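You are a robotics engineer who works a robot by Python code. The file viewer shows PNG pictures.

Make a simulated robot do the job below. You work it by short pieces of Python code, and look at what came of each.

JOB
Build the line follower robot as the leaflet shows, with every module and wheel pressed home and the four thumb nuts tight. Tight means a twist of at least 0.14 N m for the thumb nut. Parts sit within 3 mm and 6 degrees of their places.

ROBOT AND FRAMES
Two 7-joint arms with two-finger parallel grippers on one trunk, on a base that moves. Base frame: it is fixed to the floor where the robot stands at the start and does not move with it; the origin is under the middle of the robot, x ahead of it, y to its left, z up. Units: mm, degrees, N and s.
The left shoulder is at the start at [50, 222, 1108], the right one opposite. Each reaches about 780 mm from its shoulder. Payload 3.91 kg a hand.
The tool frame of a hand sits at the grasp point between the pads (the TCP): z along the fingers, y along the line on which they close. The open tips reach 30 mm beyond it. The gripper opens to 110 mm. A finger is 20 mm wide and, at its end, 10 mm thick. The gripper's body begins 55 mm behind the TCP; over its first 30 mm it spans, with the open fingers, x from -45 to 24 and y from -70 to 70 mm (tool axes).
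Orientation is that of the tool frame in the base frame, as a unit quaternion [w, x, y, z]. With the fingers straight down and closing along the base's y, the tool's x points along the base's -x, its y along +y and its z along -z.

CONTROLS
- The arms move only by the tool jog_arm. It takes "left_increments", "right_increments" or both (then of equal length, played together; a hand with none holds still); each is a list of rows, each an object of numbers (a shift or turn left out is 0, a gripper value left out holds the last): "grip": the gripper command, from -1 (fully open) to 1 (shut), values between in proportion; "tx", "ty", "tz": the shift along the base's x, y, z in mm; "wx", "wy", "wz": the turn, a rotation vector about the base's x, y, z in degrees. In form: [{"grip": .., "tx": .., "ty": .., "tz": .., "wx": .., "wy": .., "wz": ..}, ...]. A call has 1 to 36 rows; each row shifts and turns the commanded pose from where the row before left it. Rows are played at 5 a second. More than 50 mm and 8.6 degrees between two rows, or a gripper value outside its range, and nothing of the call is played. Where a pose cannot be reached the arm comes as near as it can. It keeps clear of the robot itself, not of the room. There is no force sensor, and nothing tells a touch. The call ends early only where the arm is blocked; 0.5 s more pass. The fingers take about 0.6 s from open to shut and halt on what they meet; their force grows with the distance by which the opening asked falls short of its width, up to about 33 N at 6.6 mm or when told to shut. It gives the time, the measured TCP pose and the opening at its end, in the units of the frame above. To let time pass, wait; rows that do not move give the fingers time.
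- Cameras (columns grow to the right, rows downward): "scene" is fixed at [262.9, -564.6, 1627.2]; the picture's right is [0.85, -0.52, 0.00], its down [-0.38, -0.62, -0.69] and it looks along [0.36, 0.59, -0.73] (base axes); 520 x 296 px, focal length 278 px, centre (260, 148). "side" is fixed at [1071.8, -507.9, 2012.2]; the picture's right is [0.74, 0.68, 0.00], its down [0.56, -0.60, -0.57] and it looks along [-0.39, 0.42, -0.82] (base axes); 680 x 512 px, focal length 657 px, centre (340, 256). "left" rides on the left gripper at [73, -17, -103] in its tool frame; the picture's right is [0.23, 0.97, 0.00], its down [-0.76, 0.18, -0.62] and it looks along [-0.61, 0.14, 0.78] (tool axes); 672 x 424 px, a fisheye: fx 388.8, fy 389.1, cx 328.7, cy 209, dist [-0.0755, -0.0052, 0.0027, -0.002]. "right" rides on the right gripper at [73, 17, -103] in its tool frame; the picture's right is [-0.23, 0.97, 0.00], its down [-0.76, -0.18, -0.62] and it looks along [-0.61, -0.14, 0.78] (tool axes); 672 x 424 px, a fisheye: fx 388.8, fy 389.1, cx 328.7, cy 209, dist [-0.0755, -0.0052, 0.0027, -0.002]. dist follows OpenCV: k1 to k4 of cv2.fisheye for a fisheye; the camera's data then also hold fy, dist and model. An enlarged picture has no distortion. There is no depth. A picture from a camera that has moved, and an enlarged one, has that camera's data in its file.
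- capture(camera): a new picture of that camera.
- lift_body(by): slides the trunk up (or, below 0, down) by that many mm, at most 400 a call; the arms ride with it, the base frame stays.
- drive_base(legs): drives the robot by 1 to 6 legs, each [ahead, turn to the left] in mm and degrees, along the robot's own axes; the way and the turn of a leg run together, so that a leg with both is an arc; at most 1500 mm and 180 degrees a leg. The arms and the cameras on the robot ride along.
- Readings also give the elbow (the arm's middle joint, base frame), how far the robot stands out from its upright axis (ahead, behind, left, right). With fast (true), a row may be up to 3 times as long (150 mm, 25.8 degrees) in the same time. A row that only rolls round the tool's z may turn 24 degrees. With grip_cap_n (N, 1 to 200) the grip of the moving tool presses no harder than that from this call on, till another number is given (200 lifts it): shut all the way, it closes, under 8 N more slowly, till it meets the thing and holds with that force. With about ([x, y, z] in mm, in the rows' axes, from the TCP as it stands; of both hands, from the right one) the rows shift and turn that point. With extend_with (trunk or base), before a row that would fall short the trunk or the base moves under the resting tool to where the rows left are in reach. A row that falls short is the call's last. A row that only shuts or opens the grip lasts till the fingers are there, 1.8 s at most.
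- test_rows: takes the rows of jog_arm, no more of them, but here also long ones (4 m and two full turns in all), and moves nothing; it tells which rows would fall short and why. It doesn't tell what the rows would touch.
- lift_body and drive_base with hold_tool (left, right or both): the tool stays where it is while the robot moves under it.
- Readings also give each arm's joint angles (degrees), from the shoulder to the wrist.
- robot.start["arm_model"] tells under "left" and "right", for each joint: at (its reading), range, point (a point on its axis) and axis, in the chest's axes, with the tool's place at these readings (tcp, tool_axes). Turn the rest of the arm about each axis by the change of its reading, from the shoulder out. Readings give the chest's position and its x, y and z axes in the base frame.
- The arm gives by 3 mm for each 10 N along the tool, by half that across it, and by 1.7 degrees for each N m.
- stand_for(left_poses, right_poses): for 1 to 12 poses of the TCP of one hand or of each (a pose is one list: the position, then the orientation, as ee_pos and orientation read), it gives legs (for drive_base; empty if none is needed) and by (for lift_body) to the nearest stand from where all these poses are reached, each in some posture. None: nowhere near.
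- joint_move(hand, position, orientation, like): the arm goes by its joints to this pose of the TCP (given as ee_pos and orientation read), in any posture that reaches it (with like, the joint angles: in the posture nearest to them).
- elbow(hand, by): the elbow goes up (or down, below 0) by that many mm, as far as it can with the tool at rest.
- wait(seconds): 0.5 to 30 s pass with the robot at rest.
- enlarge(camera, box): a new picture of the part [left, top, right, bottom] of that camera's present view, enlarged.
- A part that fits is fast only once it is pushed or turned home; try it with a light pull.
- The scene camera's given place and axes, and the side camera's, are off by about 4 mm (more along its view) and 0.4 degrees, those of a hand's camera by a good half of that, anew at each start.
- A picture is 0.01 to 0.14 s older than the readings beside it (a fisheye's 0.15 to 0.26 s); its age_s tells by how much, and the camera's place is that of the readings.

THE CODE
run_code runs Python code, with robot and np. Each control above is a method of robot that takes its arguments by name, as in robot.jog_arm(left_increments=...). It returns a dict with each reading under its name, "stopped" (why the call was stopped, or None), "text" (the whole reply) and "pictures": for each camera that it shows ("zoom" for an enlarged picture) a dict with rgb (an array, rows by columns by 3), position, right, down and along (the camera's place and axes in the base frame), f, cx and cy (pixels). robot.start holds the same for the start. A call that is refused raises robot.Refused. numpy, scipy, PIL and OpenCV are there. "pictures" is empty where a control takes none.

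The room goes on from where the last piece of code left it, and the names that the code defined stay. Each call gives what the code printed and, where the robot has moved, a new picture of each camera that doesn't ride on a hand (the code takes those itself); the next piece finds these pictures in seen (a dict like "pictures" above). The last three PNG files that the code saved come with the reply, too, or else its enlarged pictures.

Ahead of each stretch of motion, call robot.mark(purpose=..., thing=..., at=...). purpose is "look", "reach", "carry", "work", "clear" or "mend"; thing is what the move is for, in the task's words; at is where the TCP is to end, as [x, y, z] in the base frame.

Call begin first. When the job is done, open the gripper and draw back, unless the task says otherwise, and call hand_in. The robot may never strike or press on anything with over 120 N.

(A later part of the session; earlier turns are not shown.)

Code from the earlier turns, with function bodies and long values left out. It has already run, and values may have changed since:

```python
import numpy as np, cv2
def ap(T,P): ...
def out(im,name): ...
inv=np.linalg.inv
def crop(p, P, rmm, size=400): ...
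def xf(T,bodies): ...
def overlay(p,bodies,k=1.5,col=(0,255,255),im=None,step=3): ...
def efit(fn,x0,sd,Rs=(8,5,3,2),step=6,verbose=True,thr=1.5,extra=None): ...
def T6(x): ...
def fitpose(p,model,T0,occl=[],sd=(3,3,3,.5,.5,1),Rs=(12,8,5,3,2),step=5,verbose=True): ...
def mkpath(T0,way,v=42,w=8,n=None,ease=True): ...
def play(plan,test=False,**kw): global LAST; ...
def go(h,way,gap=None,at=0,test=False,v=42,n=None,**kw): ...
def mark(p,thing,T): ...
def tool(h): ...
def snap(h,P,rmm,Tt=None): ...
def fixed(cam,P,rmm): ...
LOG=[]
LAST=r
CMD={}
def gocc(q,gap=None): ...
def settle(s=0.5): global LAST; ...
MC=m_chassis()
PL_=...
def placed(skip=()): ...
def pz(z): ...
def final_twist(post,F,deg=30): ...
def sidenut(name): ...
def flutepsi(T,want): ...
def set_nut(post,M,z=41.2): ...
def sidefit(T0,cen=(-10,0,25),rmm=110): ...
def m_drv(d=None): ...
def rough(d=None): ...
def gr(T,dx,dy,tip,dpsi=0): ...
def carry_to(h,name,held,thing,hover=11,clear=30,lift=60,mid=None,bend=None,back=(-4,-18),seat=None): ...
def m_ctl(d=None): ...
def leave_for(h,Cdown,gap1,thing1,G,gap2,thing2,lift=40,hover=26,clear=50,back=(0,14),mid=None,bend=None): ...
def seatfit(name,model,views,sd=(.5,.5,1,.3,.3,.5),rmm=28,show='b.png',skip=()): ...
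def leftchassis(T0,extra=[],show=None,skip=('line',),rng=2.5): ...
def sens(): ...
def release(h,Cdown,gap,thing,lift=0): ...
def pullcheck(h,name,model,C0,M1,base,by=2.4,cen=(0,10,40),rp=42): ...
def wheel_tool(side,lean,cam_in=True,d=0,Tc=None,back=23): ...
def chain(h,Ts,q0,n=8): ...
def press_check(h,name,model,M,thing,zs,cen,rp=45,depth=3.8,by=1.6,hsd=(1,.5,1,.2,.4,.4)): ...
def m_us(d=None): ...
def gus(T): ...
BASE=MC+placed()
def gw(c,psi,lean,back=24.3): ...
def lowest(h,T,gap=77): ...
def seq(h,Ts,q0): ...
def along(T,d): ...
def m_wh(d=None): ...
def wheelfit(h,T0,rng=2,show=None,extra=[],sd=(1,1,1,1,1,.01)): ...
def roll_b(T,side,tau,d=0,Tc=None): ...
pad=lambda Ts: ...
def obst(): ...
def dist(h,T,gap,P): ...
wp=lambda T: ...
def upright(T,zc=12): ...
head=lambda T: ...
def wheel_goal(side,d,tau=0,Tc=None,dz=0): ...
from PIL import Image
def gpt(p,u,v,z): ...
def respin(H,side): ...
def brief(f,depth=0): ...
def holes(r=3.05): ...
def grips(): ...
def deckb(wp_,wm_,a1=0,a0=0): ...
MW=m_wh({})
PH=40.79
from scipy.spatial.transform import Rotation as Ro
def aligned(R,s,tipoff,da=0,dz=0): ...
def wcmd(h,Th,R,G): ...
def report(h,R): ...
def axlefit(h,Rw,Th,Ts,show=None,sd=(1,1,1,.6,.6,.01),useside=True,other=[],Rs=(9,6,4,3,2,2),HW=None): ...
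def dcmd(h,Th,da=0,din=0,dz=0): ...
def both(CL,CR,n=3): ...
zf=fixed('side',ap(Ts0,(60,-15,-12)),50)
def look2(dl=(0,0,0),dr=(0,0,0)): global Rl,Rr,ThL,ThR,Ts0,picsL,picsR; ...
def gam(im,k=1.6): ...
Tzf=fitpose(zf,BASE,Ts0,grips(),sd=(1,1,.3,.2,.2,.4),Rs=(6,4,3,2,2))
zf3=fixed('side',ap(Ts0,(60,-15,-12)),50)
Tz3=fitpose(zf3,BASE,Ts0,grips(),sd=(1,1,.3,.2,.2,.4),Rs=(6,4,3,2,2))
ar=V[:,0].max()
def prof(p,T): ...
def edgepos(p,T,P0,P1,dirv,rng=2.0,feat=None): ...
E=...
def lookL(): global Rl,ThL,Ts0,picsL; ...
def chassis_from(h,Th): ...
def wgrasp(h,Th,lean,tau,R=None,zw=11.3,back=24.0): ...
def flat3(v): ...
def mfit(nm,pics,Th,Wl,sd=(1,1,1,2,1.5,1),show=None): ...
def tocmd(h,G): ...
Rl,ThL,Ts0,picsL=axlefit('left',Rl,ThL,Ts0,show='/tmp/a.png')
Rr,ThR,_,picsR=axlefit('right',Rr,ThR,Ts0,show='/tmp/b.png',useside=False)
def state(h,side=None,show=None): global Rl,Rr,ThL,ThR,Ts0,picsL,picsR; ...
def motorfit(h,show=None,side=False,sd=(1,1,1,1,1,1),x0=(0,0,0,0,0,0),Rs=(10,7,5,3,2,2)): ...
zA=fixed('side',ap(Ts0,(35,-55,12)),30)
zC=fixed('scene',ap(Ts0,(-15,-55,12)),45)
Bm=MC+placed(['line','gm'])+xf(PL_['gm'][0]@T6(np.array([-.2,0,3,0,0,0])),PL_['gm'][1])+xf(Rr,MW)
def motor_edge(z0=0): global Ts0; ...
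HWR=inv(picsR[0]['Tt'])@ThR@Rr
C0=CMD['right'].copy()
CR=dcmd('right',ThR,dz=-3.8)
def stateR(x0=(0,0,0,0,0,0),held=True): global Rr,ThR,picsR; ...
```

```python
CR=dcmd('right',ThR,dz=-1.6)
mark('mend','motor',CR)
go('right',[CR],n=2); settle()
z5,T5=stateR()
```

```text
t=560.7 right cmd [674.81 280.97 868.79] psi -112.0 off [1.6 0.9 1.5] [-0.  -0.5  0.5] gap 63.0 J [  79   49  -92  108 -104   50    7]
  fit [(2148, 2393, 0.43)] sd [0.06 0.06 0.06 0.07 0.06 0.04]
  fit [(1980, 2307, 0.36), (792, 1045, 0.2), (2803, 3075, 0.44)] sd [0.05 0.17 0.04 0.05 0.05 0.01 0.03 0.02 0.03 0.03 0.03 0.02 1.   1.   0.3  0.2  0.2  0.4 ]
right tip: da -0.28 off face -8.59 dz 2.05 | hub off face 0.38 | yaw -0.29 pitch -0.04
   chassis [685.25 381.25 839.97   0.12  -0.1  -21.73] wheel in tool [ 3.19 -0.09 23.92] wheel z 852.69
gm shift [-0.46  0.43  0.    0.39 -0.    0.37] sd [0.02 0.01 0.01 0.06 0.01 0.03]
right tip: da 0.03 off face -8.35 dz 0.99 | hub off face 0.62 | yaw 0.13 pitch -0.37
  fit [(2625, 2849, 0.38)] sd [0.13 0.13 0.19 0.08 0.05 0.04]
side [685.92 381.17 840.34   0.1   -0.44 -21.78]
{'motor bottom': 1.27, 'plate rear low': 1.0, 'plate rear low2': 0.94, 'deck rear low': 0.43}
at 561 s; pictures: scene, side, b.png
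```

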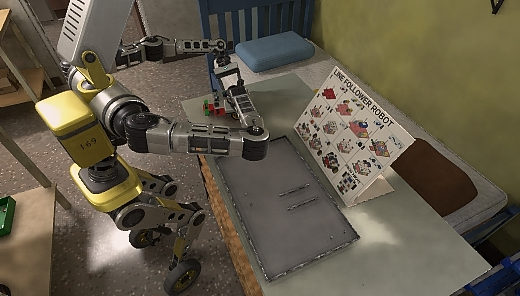

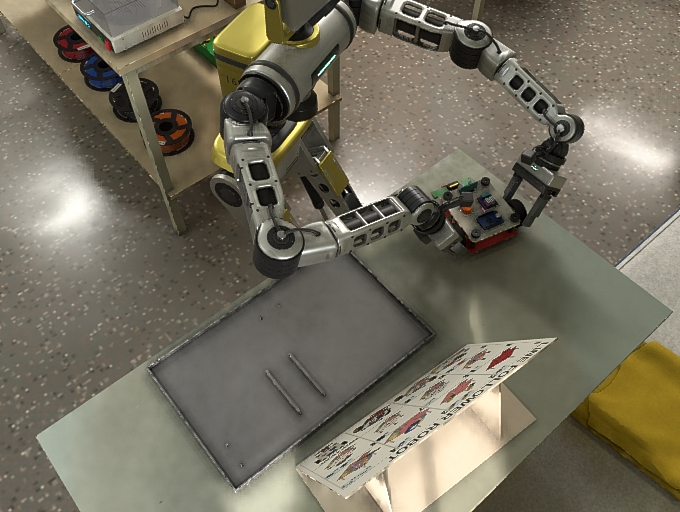

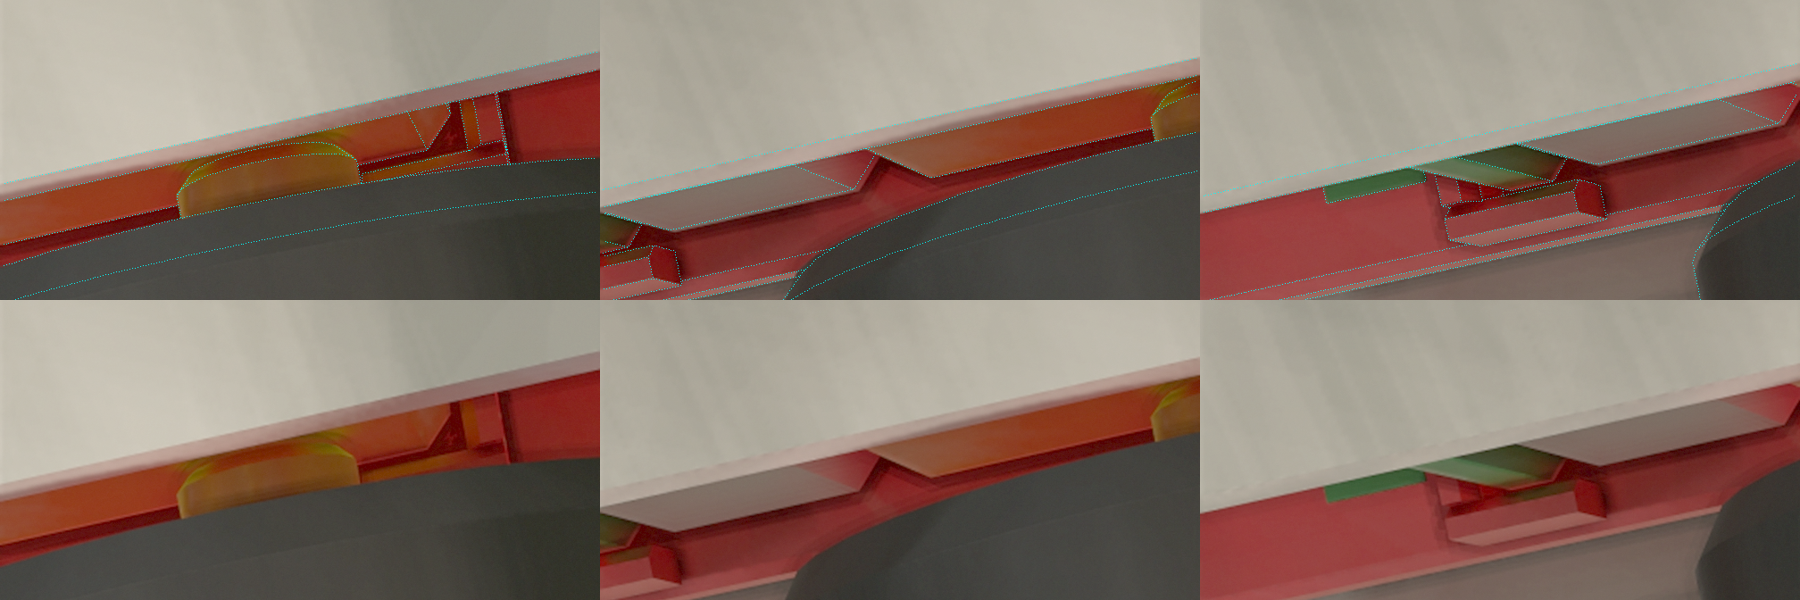

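```python
CR=dcmd('right',ThR,dz=-1.6)
mark('mend','motor',CR)
go('right',[CR],n=2); settle()
z5,T5=stateR()
```

```text
t=561.7 right cmd [674.81 280.97 867.19] psi -112.0 off [0.3 2.1 3.4] [ 0.3 -0.8  0.5] gap 63.0 J [  79   49  -92  108 -104   50    7]
  fit [(2145, 2377, 0.44)] sd [0.06 0.06 0.06 0.07 0.06 0.04]
  fit [(1966, 2305, 0.38), (816, 1054, 0.25), (2807, 3080, 0.47)] sd [0.05 0.17 0.04 0.05 0.05 0.01 0.03 0.02 0.03 0.03 0.03 0.02 1.   1.   0.3  0.2  0.2  0.4 ]
right tip: da -0.31 off face -8.51 dz 2.03 | hub off face 0.46 | yaw -0.29 pitch 0.15
   chassis [684.69 381.49 840.13   0.27  -0.16 -21.68] wheel in tool [ 3.14 -0.08 23.98] wheel z 852.52
gm shift [-0.49  0.34  0.   -0.16 -0.    0.38] sd [0.02 0.01 0.01 0.06 0.01 0.03]
right tip: da 0.02 off face -8.24 dz 1.06 | hub off face 0.73 | yaw 0.15 pitch 0.39
  fit [(2628, 2864, 0.37)] sd [0.13 0.13 0.19 0.08 0.05 0.04]
side [685.91 381.16 840.35   0.09  -0.43 -21.78]
{'motor bottom': 1.42, 'plate rear low': 1.02, 'plate rear low2': 0.96, 'deck rear low': 0.44}
at 562 s; pictures: scene, side, b.png
```

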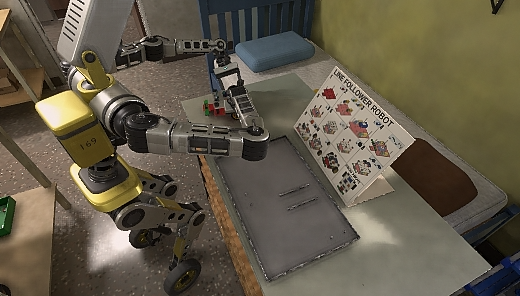

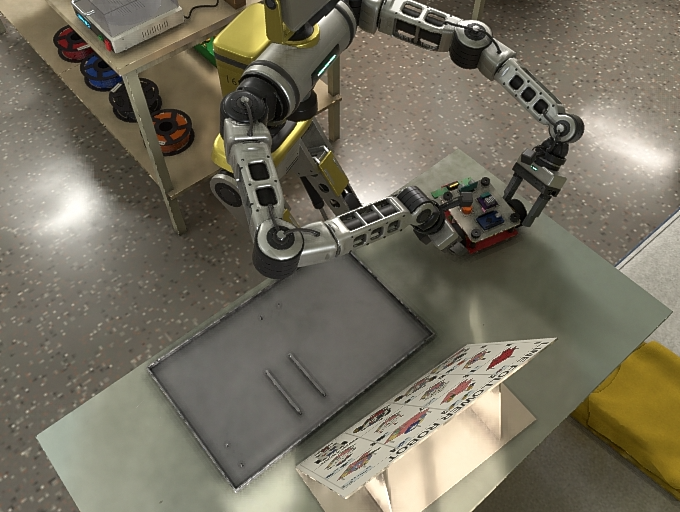

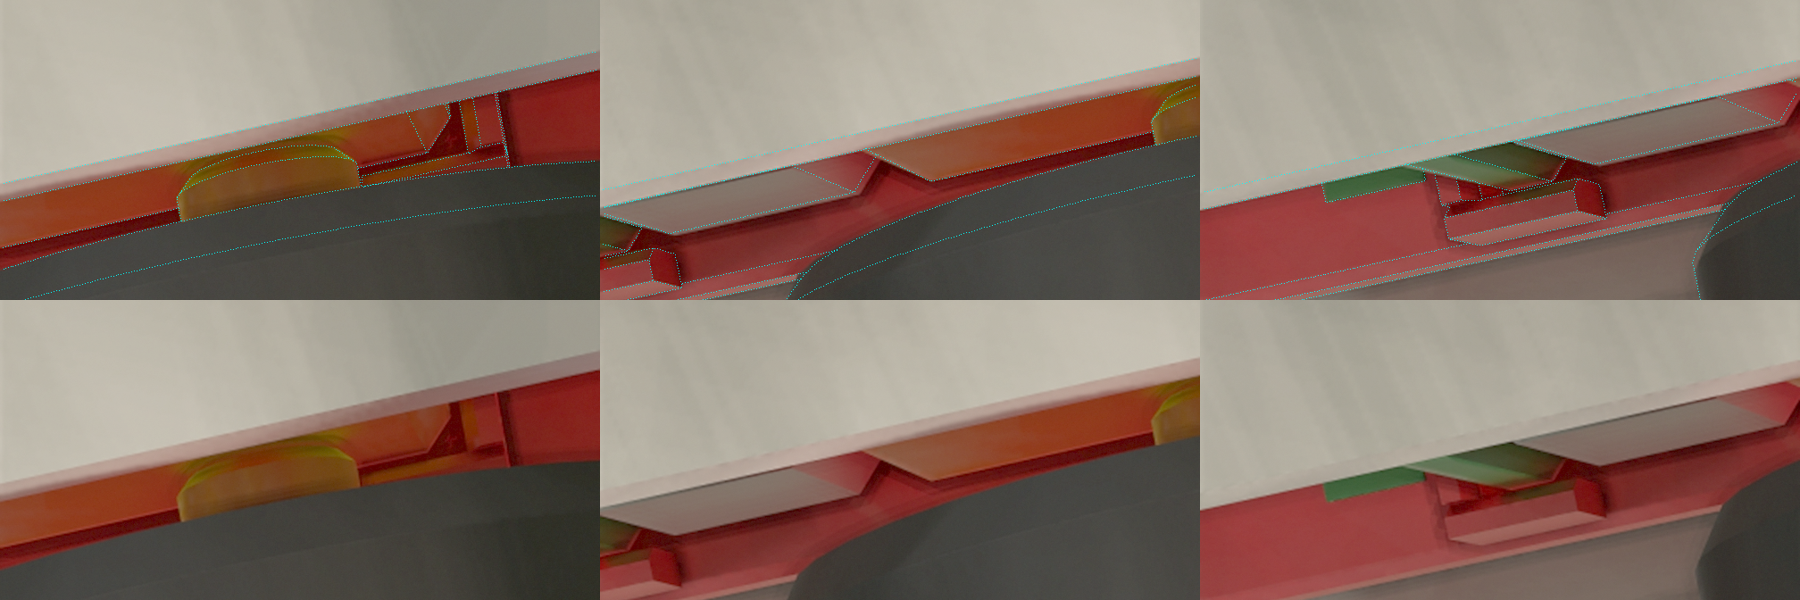

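```python
print(len(LOG),type(LOG[0]),list(LOG[0].keys()) if isinstance(LOG[0],dict) else [type(u) for u in LOG[0]])
print(str(LOG[3])[:900])
```

```text
200 <class 'tuple'> [<class 'dict'>, <class 'dict'>]
({'left': array([[  -1.  ,   -0.09,    0.  ,  495.  ],
       [  -0.09,    1.  ,    0.  ,  615.  ],
       [   0.  ,    0.  ,   -1.  , 1100.  ],
       [   0.  ,    0.  ,    0.  ,    1.  ]]), 'right': array([[ -0.94,   0.35,   0.  , 671.4 ],
       [  0.35,   0.94,   0.  , 313.14],
       [  0.  ,   0.  ,  -1.  , 897.63],
       [  0.  ,   0.  ,   0.  ,   1.  ]])}, {'stopped': None, 'text': "time_s: 21.3\nleft_ee_pos: [496.5, 615.5, 1100.1]\nleft_orientation: [0.0, -0.046, 0.999, -0.001]\nleft_finger_gap: 110.0\nleft_joint angles: [125.7, 57.0, -98.8, 106.9, -64.9, 104.6, -137.1]\nleft_elbow: [265.5, 771.3, 1209.0]\nright_ee_pos: [670.6, 314.1, 898.7]\nright_orientation: [-0.002, 0.174, 0.985, -0.001]\nright_finger_gap: 18.3\nright_joint angles: [89.1, 24.0, -92.3, 86.3, -90.4, 87.3, -83.6]\nright_elbow: [581.1, 39.2, 1099.8]\nright joints allow a turn about the tool's z of: [250.0, -80.
at 562 s; pictures: none, as the robot has not moved
```

```python
for C_,r_ in LOG[:42]:
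    s='%.0f'%r_['time_s']
    for h in ('left','right'):
        s+=' | %s z %.1f lag %.1f g %.1f'%(h[0],C_[h][2,3],r_[h+'_ee_pos'][2]-C_[h][2,3],r_[h+'_finger_gap'])+' (%d,%d)'%tuple(C_[h][:2,3])
    print(s)
```

```text
14 | l z 1100.0 lag 0.0 g 110.0 (495,615) | r z 905.3 lag 0.6 g 38.0 (515,-275)
15 | l z 1100.0 lag 0.0 g 110.0 (495,615) | r z 859.1 lag 1.1 g 38.0 (512,-277)
16 | l z 1100.0 lag 0.1 g 110.0 (495,615) | r z 859.1 lag 1.3 g 18.3 (512,-277)
21 | l z 1100.0 lag 0.1 g 110.0 (495,615) | r z 897.6 lag 1.1 g 18.3 (671,313)
23 | l z 1100.0 lag 0.0 g 110.0 (495,615) | r z 884.2 lag 2.2 g 18.3 (673,311)
24 | l z 1100.0 lag 0.2 g 110.0 (495,615) | r z 872.2 lag 5.2 g 18.3 (673,311)
25 | l z 1100.0 lag 0.7 g 110.0 (495,615) | r z 869.2 lag 8.1 g 18.3 (673,311)
27 | l z 1100.0 lag 0.5 g 110.0 (495,615) | r z 878.2 lag 0.6 g 18.3 (673,311)
28 | l z 1100.0 lag 0.3 g 110.0 (495,615) | r z 875.9 lag 2.5 g 32.5 (673,311)
33 | l z 1100.0 lag 0.2 g 110.0 (495,615) | r z 907.1 lag 0.3 g 32.5 (704,-286)
35 | l z 1100.0 lag 0.5 g 110.0 (495,615) | r z 860.6 lag 1.3 g 17.8 (704,-286)
40 | l z 1100.0 lag 0.5 g 110.0 (495,615) | r z 891.5 lag -0.5 g 17.8 (704,407)
42 | l z 1100.0 lag 0.1 g 110.0 (495,615) | r z 871.4 lag 6.8 g 17.8 (705,407)
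44 | l z 1100.0 lag -0.3 g 110.0 (495,615) | r z 881.4 lag -0.1 g 17.8 (705,407)
45 | l z 1100.0 lag -0.4 g 110.0 (495,615) | r z 878.2 lag 2.2 g 31.9 (705,407)
48 | l z 1100.0 lag -0.3 g 110.0 (495,615) | r z 901.2 lag 2.1 g 53.6 (572,-37)
51 | l z 1100.0 lag -0.5 g 110.0 (495,615) | r z 856.2 lag 2.3 g 36.3 (571,-38)
55 | l z 1100.0 lag -0.5 g 110.0 (495,615) | r z 890.3 lag -0.6 g 36.3 (676,363)
57 | l z 1100.0 lag 1.1 g 110.0 (495,615) | r z 868.0 lag 6.0 g 36.3 (678,364)
58 | l z 1100.0 lag 0.2 g 110.0 (495,615) | r z 878.5 lag 1.8 g 36.3 (678,364)
61 | l z 1100.0 lag 1.1 g 110.0 (495,615) | r z 862.6 lag 12.7 g 36.3 (677,363)
62 | l z 1100.0 lag 0.6 g 110.0 (495,615) | r z 876.6 lag 1.0 g 36.3 (677,363)
64 | l z 1100.0 lag 0.3 g 110.0 (495,615) | r z 872.6 lag 2.3 g 36.3 (677,363)
64 | l z 1100.0 lag 0.2 g 110.0 (495,615) | r z 872.6 lag 2.4 g 49.4 (677,363)
68 | l z 1100.0 lag 0.1 g 110.0 (495,615) | r z 904.5 lag 0.1 g 28.2 (562,64)
70 | l z 1100.0 lag 0.1 g 110.0 (495,615) | r z 864.8 lag 1.9 g 10.7 (562,62)
73 | l z 1100.0 lag 0.2 g 110.0 (495,615) | r z 887.9 lag -0.0 g 10.7 (575,400)
75 | l z 1100.0 lag 0.5 g 110.0 (495,615) | r z 872.2 lag 4.1 g 10.7 (576,399)
76 | l z 1100.0 lag 0.9 g 110.0 (495,615) | r z 868.2 lag 8.1 g 10.7 (576,399)
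77 | l z 1100.0 lag 0.8 g 110.0 (495,615) | r z 878.7 lag 0.9 g 10.7 (576,399)
79 | l z 1100.0 lag 0.7 g 110.0 (495,615) | r z 875.2 lag 0.9 g 29.8 (576,399)
84 | l z 1100.0 lag 0.4 g 110.0 (495,615) | r z 902.8 lag 1.4 g 53.6 (502,-338)
86 | l z 1100.0 lag 0.7 g 110.0 (495,615) | r z 865.7 lag 0.4 g 44.2 (502,-336)
92 | l z 1100.0 lag 0.7 g 110.0 (495,615) | r z 909.1 lag 1.0 g 44.2 (677,364)
94 | l z 1100.0 lag 1.5 g 110.0 (495,615) | r z 874.0 lag 9.8 g 44.2 (677,363)
96 | l z 1100.0 lag 0.4 g 110.0 (495,615) | r z 886.0 lag -1.1 g 44.2 (677,363)
97 | l z 1100.0 lag 0.2 g 110.0 (495,615) | r z 882.5 lag 1.6 g 52.9 (677,363)
101 | l z 1100.0 lag 0.2 g 110.0 (495,615) | r z 904.2 lag 0.5 g 30.0 (509,-76)
103 | l z 1100.0 lag 0.1 g 110.0 (495,615) | r z 871.8 lag 0.0 g 12.3 (509,-77)
107 | l z 1100.0 lag 0.1 g 110.0 (495,615) | r z 943.1 lag 1.2 g 12.3 (606,337)
109 | l z 1100.0 lag 0.2 g 110.0 (495,615) | r z 887.7 lag 1.2 g 12.3 (607,336)
110 | l z 1100.0 lag 0.1 g 110.0 (495,615) | r z 887.7 lag 1.2 g 29.9 (607,336)
at 562 s; pictures: none, as the robot has not moved
```

```python
def rcmd(h,Th,tipdown=0,nose=0,pivot=(28,80,-21),C=None):
    """turn the command about a line in the chassis frame; tipdown>0 lowers the pin's tip, nose>0 lowers the front"""
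    s=1 if h=='left' else -1; C=(CMD[h] if C is None else C).copy()
    y=np.arctan2(Th[1,0],Th[0,0]); a=np.array([np.cos(y),np.sin(y),0]); b=np.array([-np.sin(y),np.cos(y),0])
    Q=Ro.from_rotvec(np.radians(s*tipdown)*a-np.radians(nose)*b).as_matrix()
    r=tool(h)[:3,3]-ap(Th,(pivot[0],s*pivot[1],pivot[2]))
    C[:3,3]+=Q@r-r; C[:3,:3]=Q@C[:3,:3]; return C
CR=rcmd('right',ThR,tipdown=0.8,nose=0.15); print(np.round(CR[:3,3]-CMD['right'][:3,3],2), 'pitch change',np.degrees(((CR@HWR)[2,2]-(CMD['right']@HWR)[2,2])))
mark('mend','motor',CR)
go('right',[CR],n=2); settle()
z5,T5=stateR()
```

```text
[0.14 0.73 0.22] pitch change -0.7993493442528293
 t=563.1 right cmd [674.95 281.69 867.41] psi -112.0 off [0.5 0.7 3.3] [ 0.3 -0.4  0.5] gap 63.0 J [  79   48  -92  108 -104   51    7]
  fit [(2152, 2381, 0.43)] sd [0.06 0.06 0.06 0.07 0.06 0.04]
  fit [(1944, 2269, 0.37), (773, 1014, 0.22), (2765, 3039, 0.45)] sd [0.05 0.17 0.05 0.06 0.05 0.01 0.03 0.02 0.03 0.03 0.03 0.02 1.   1.   0.3  0.2  0.2  0.4 ]
right tip: da -0.24 off face -8.77 dz 1.47 | hub off face 0.20 | yaw -0.17 pitch -0.74
   chassis [685.17 381.4  840.11   0.2   -0.16 -21.74] wheel in tool [ 3.18 -0.07 23.95] wheel z 852.49
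gm shift [ 0.1   0.34 -0.    0.12 -0.    0.65] sd [0.03 0.02 0.01 0.17 0.01 0.03]
right tip: da -0.48 off face -8.47 dz 0.55 | hub off face 0.50 | yaw 0.54 pitch -0.74
  fit [(2600, 2834, 0.37)] sd [0.13 0.13 0.19 0.08 0.05 0.04]
side [685.95 381.42 840.36   0.08  -0.42 -21.7 ]
{'motor bottom': 0.69, 'plate rear low': 0.99, 'plate rear low2': 0.95, 'deck rear low': 0.42}
at 564 s; pictures: scene, side, b.png
```

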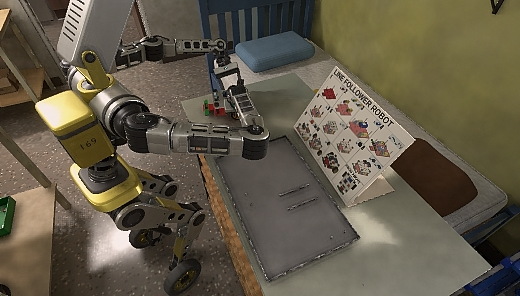

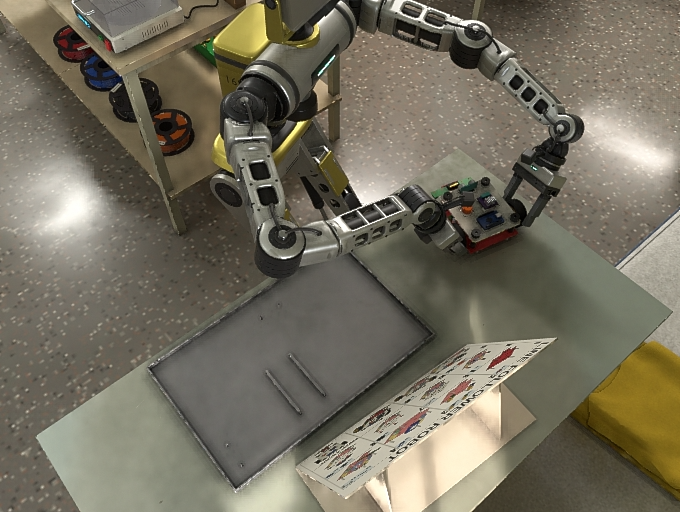

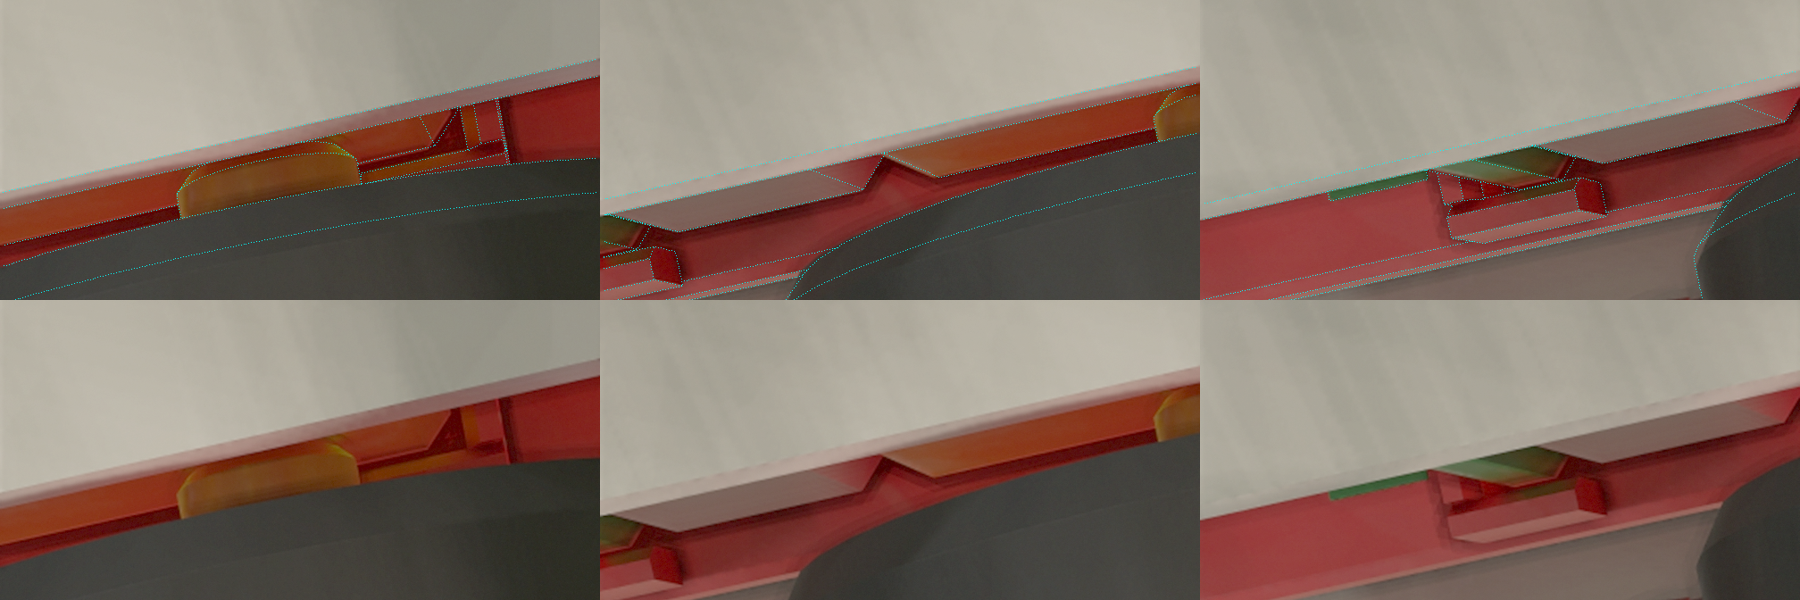

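```python
CG=[c for c,r_ in LOG if abs(c['right'][2,3]-874.19)<0.02][-1]['right'].copy()
CR=rcmd('right',ThR,tipdown=0.5,pivot=(8,50,0),C=CG); y=np.arctan2(ThR[1,0],ThR[0,0]); A_=np.array([np.cos(y),np.sin(y),0]); B_=np.array([-np.sin(y),np.cos(y),0])
CR[:3,3]+=0.35*A_+[0,0,4.5]; print(np.round(CR[:3,3],2))
mark('mend','motor',CR)
go('right',[CR],n=5); settle()
ThR=chassis_from('right',ThR); Rr,ThR,_,picsR=axlefit('right',inv(ThR)@tool('right')@HWR,ThR,Ts0,useside=False)
Ts0,_=sidefit(Ts0)
dzm=ap(Rr,(0,0,PH+1))[2]-10.8-1.0
motorfit('right','/tmp/b.png',x0=(0,0,dzm,0,0,0),sd=(1,1,.01,.5,.01,1))
zA=fixed('side',ap(Ts0,(35,-55,12)),30)
Bm=MC+placed(['line','gm'])+xf(PL_['gm'][0]@T6(np.array([0,0,dzm,0,0,0])),PL_['gm'][1])+xf(Rr,MW)
out(overlay(crop(zA,ap(Ts0,(35,-55,12)),25,700),xf(Ts0,Bm)+grips(),k=1.8),'/tmp/a.png')
```

```text
[675.23 281.09 879.08]
 t=564.8 right cmd [675.23 281.09 879.08] psi -112.0 off [-0.9  1.1 -0.4] [-0.5 -0.3  0.3] gap 63.0 J [  82   49  -93  108 -102   51    8]
  fit [(2194, 2445, 0.44)] sd [0.06 0.06 0.06 0.07 0.06 0.03]
  fit [(2077, 2396, 0.38), (644, 854, 0.21), (2844, 3128, 0.45)] sd [0.05 0.16 0.07 0.14 0.05 0.01 0.03 0.02 0.03 0.03 0.03 0.02 1.   1.   0.3  0.2  0.2  0.4 ]
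right tip: da -0.13 off face -8.62 dz 8.48 | hub off face 0.35 | yaw -0.07 pitch -0.62
   chassis [684.16 381.72 840.06   0.14  -0.14 -21.73] wheel in tool [ 3.27 -0.08 24.18] wheel z 859.48
  fit [(2501, 2765, 0.38)] sd [0.13 0.14 0.19 0.08 0.05 0.05]
side [685.98 381.43 840.36   0.09  -0.45 -21.7 ]
gm shift [ 0.27 -0.19  7.47  0.61  0.    0.55] sd [0.04 0.03 0.01 0.36 0.01 0.05]
right tip: da -0.54 off face -8.92 dz 0.28 | hub off face 0.05 | yaw 0.53 pitch -1.18
at 565 s; pictures: scene, side, b.png, a.png
```

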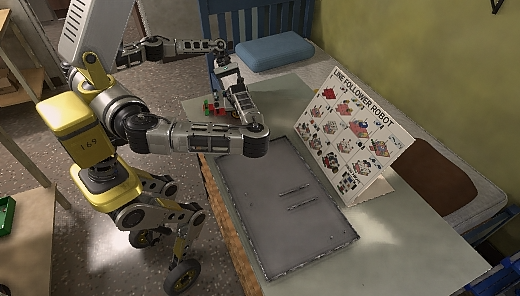

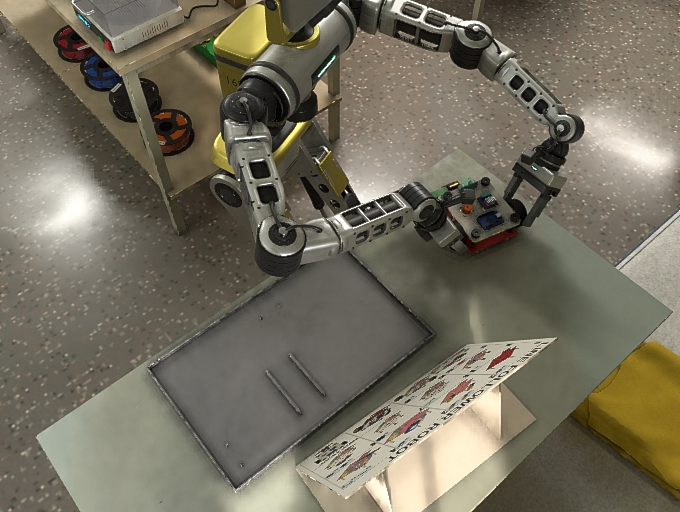

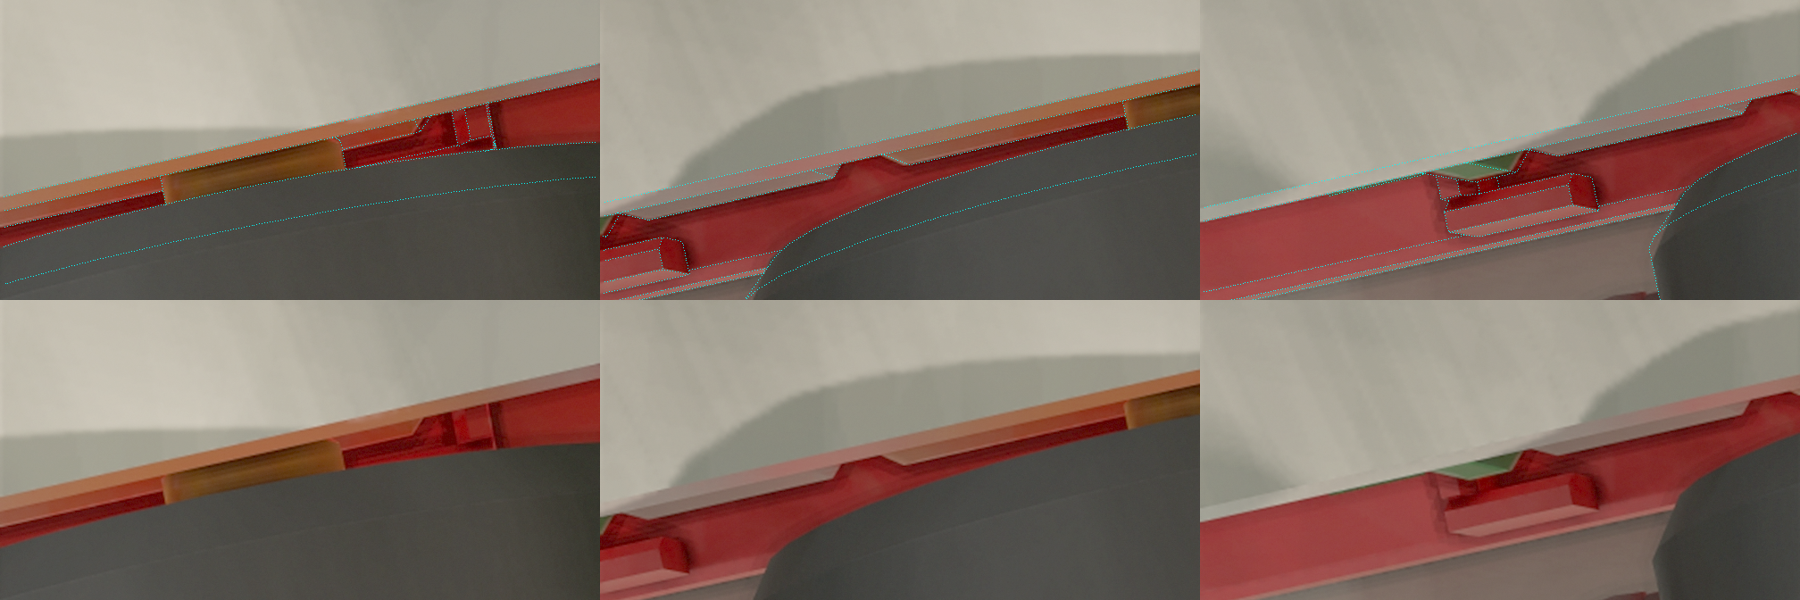

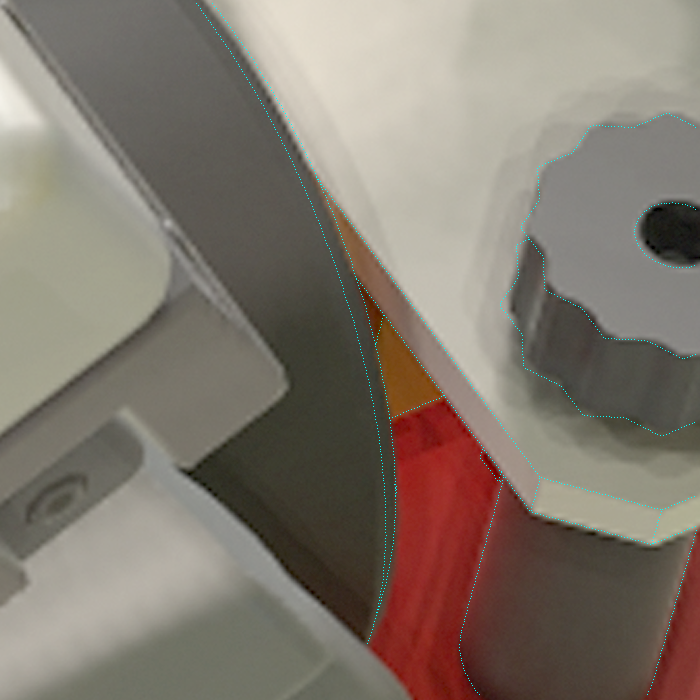

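```python
HIST=[]
def stateR2(zm=None,held=True):
    global Rr,ThR,picsR
    ThR=chassis_from('right',ThR); Rr,ThR,_,picsR=axlefit('right',inv(ThR)@tool('right')@HWR if held else Rr,ThR,Ts0,useside=False)
    z,T=motor_edge(); Hm=inv(ThR)@picsR[0]['Tt']
    ez=edgepos(z,T,[ar,-50,3.7],[ar,-47.5,3.7],[0,0,1],rng=3.0,feat=lambda o:100*o[:,1]/(o[:,0]+5))[0]+1.57
    zm=max(0,ez+1.7*(ap(Rr,(0,0,PH))[0]-28)) if zm is None else zm
    Tt=tool('right'); zz=[snap('right',ap(ThR,(a_,-60,10)),18,Tt) for a_ in (30,5,-18)]
    HIST.append(dict(t=LAST['time_s'],Rr=Rr.copy(),ThR=ThR.copy(),zz=zz,H=Hm,ez=ez,cmd=CMD['right'].copy()))
    print('TCP in chassis',np.round(Hm[:3,3],2),'tool tilt a %.2f b %.2f'%(np.degrees(np.arcsin(Hm[2,0]))-33,np.degrees(Hm[2,1])),'cmd z %.2f'%CMD['right'][2,3],'motor rear z %.2f'%zm)
    motorfit('right','/tmp/b.png',x0=(0,0,zm,0,0,0),sd=(1,1,.01,.5,.01,1))
HWR=inv(picsR[0]['Tt'])@ThR@Rr
stateR2(7.4)
CR=dcmd('right',ThR,dz=-5.0,din=0.1)
mark('mend','motor',CR)
go('right',[CR],n=4); settle()
stateR2()
```

```text
fit [(2210, 2453, 0.46)] sd [0.06 0.06 0.06 0.07 0.06 0.03]
  fit [(2070, 2396, 0.38), (639, 853, 0.22), (2820, 3132, 0.46)] sd [0.05 0.16 0.07 0.13 0.05 0.01 0.03 0.02 0.03 0.03 0.03 0.02 1.   1.   0.3  0.2  0.2  0.4 ]
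right tip: da -0.11 off face -8.64 dz 8.55 | hub off face 0.33 | yaw -0.06 pitch -0.58
   chassis [684.17 381.73 840.06   0.15  -0.14 -21.73] wheel in tool [ 3.31 -0.06 24.16] wheel z 859.52
  fit [(2515, 2766, 0.38)] sd [0.13 0.14 0.19 0.08 0.05 0.05]
side [685.99 381.41 840.37   0.08  -0.46 -21.7 ]
{'motor bottom': 3.97, 'plate rear low': 1.01, 'plate rear low2': 0.93, 'deck rear low': 0.42}
TCP in chassis [ 28.06 -95.3   38.34] tool tilt a -0.88 b -0.20 cmd z 879.08 motor rear z 7.40
gm shift [ 0.26 -0.18  7.4   0.57 -0.    0.55] sd [0.04 0.03 0.01 0.36 0.01 0.05]
right tip: da -0.53 off face -8.91 dz 0.35 | hub off face 0.06 | yaw 0.54 pitch -1.12
 t=566.4 right cmd [675.27 281.18 874.08] psi -112.0 off [-0.6  1.5 -1.3] [-0.3 -0.3  0.5] gap 63.0 J [  82   48  -94  108 -102   50    8]
  fit [(2221, 2433, 0.45)] sd [0.06 0.06 0.06 0.07 0.06 0.03]
  fit [(1982, 2296, 0.37), (720, 938, 0.23), (2813, 3091, 0.45)] sd [0.05 0.16 0.05 0.09 0.05 0.01 0.03 0.02 0.03 0.03 0.03 0.02 1.   1.   0.3  0.2  0.2  0.4 ]
right tip: da 0.12 off face -8.99 dz 3.76 | hub off face -0.02 | yaw -0.06 pitch -0.77
   chassis [684.57 381.19 839.2    0.17  -0.16 -21.71] wheel in tool [ 3.23 -0.05 24.14] wheel z 853.94
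  fit [(2577, 2822, 0.39)] sd [0.13 0.13 0.19 0.08 0.05 0.05]
side [686.08 381.63 840.38   0.09  -0.45 -21.7 ]
{'motor bottom': 2.28, 'plate rear low': 1.02, 'plate rear low2': 0.94, 'deck rear low': 0.42}
TCP in chassis [ 28.27 -94.86  33.68] tool tilt a -0.91 b -0.20 cmd z 874.08 motor rear z 2.55
gm shift [ 0.48  0.29  2.55  0.43 -0.    0.53] sd [0.03 0.02 0.01 0.27 0.01 0.04]
right tip: da -0.52 off face -8.83 dz 0.49 | hub off face 0.13 | yaw 0.54 pitch -1.02
at 567 s; pictures: scene, side, b.png
```

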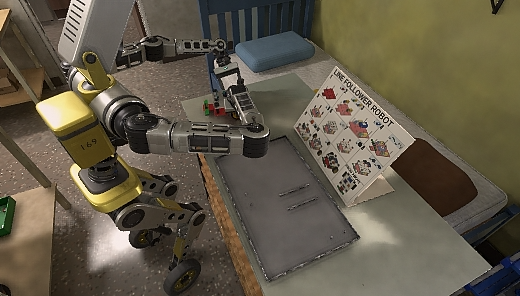

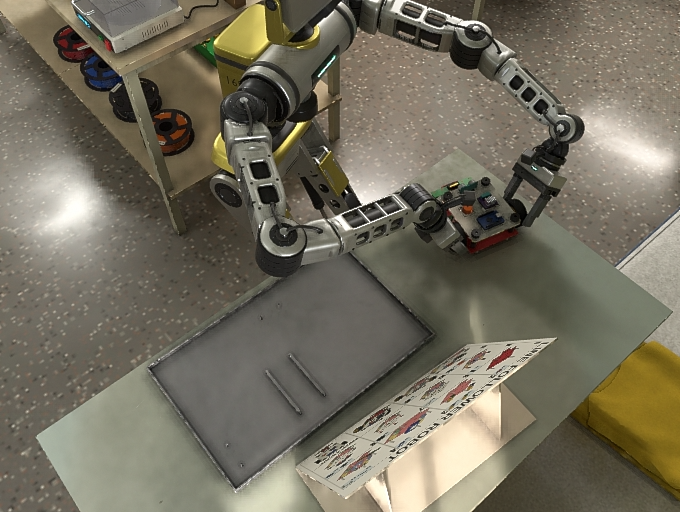

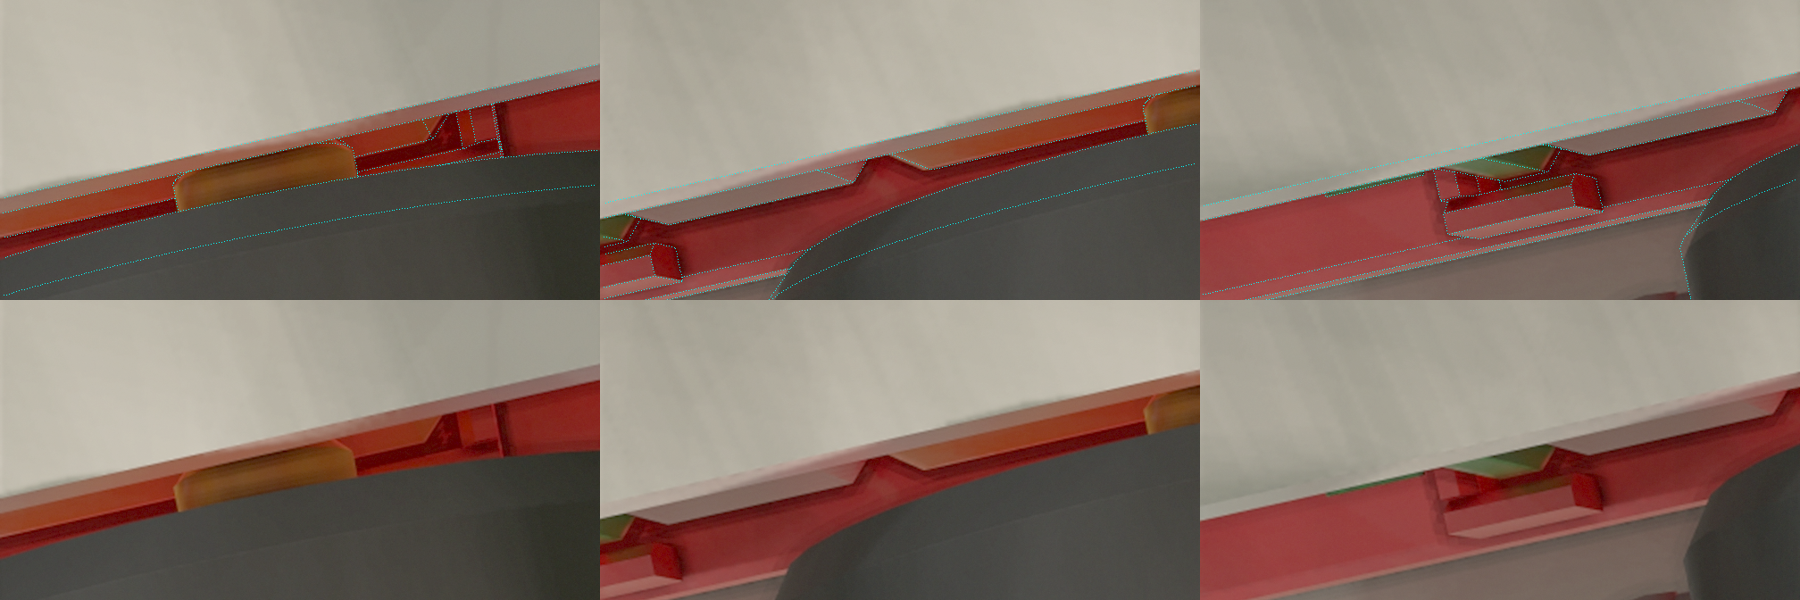

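```python
CR=dcmd('right',ThR,dz=-4.1,da=-0.1)
mark('mend','motor',CR)
go('right',[CR],n=4); settle()
stateR2()
```

```text
t=567.8 right cmd [675.18 281.22 869.98] psi -112.0 off [1.6 2.2 1.5] [-0.2 -0.6  0.3] gap 63.0 J [  81   48  -94  108 -103   50    8]
  fit [(2168, 2406, 0.46)] sd [0.06 0.06 0.06 0.07 0.06 0.04]
  fit [(1929, 2272, 0.37), (756, 990, 0.21), (2785, 3068, 0.44)] sd [0.05 0.17 0.05 0.06 0.05 0.01 0.03 0.02 0.03 0.03 0.03 0.02 1.   1.   0.3  0.2  0.2  0.4 ]
right tip: da -0.09 off face -8.80 dz 2.20 | hub off face 0.17 | yaw -0.08 pitch -0.56
   chassis [685.1  382.64 840.14   0.22  -0.16 -21.69] wheel in tool [ 3.19 -0.06 23.96] wheel z 853.15
  fit [(2616, 2831, 0.37)] sd [0.13 0.13 0.19 0.07 0.05 0.04]
side [686.08 381.72 840.38   0.11  -0.45 -21.72]
{'motor bottom': 1.17, 'plate rear low': 1.02, 'plate rear low2': 0.95, 'deck rear low': 0.44}
TCP in chassis [ 28.08 -95.08  31.76] tool tilt a -0.42 b -0.19 cmd z 869.98 motor rear z 1.10
gm shift [ 0.34  0.32  1.1   0.33 -0.    0.56] sd [0.03 0.02 0.01 0.2  0.01 0.04]
right tip: da -0.61 off face -8.56 dz 0.13 | hub off face 0.41 | yaw 0.53 pitch -0.85
at 568 s; pictures: scene, side, b.png
```

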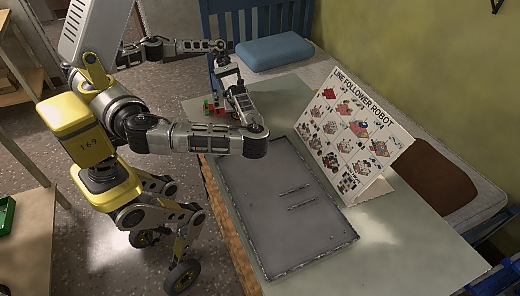

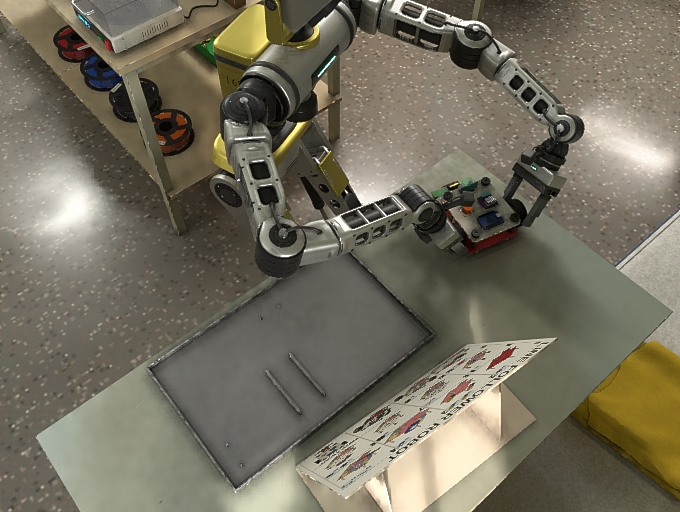

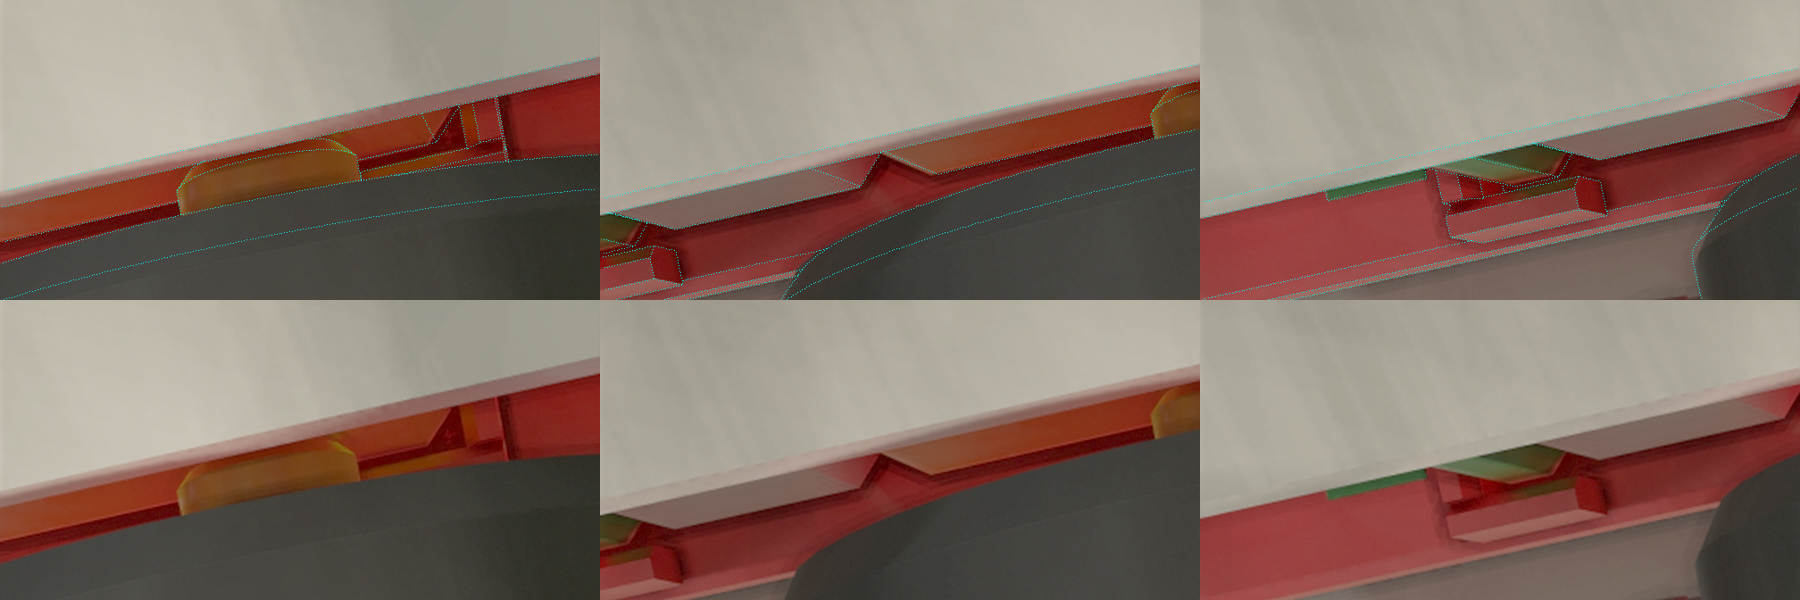

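```python
CR=rcmd('right',ThR,tipdown=0.45,nose=0.15,pivot=(28,95,31)); CR[2,3]-=1.8
mark('mend','motor',CR)
go('right',[CR],n=3); settle()
stateR2()
```

```text
t=569.1 right cmd [675.18 281.23 868.18] psi -112.0 off [-0.1  1.9  2.1] [ 0.5 -0.5  0.5] gap 63.0 J [  81   48  -94  108 -103   50    8]
  fit [(2150, 2379, 0.42)] sd [0.06 0.06 0.06 0.07 0.06 0.04]
  fit [(1956, 2265, 0.36), (796, 1033, 0.24), (2772, 3062, 0.45)] sd [0.05 0.17 0.04 0.05 0.05 0.01 0.03 0.02 0.03 0.03 0.03 0.02 1.   1.   0.3  0.2  0.2  0.4 ]
right tip: da -0.17 off face -8.64 dz 1.54 | hub off face 0.33 | yaw -0.14 pitch -0.61
   chassis [684.36 382.53 839.47   0.25  -0.14 -21.69] wheel in tool [ 3.17 -0.07 23.95] wheel z 851.79
  fit [(2627, 2856, 0.37)] sd [0.13 0.13 0.19 0.08 0.05 0.05]
side [686.08 381.75 840.38   0.11  -0.44 -21.72]
{'motor bottom': 0.52, 'plate rear low': 1.01, 'plate rear low2': 0.97, 'deck rear low': 0.44}
TCP in chassis [ 28.03 -95.21  31.12] tool tilt a -0.44 b -0.13 cmd z 868.18 motor rear z 0.30
gm shift [ 0.27  0.26  0.3   0.53 -0.    0.55] sd [0.03 0.01 0.01 0.07 0.01 0.03]
right tip: da -0.60 off face -8.54 dz 0.26 | hub off face 0.43 | yaw 0.46 pitch -1.05
at 570 s; pictures: scene, side, b.png
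```

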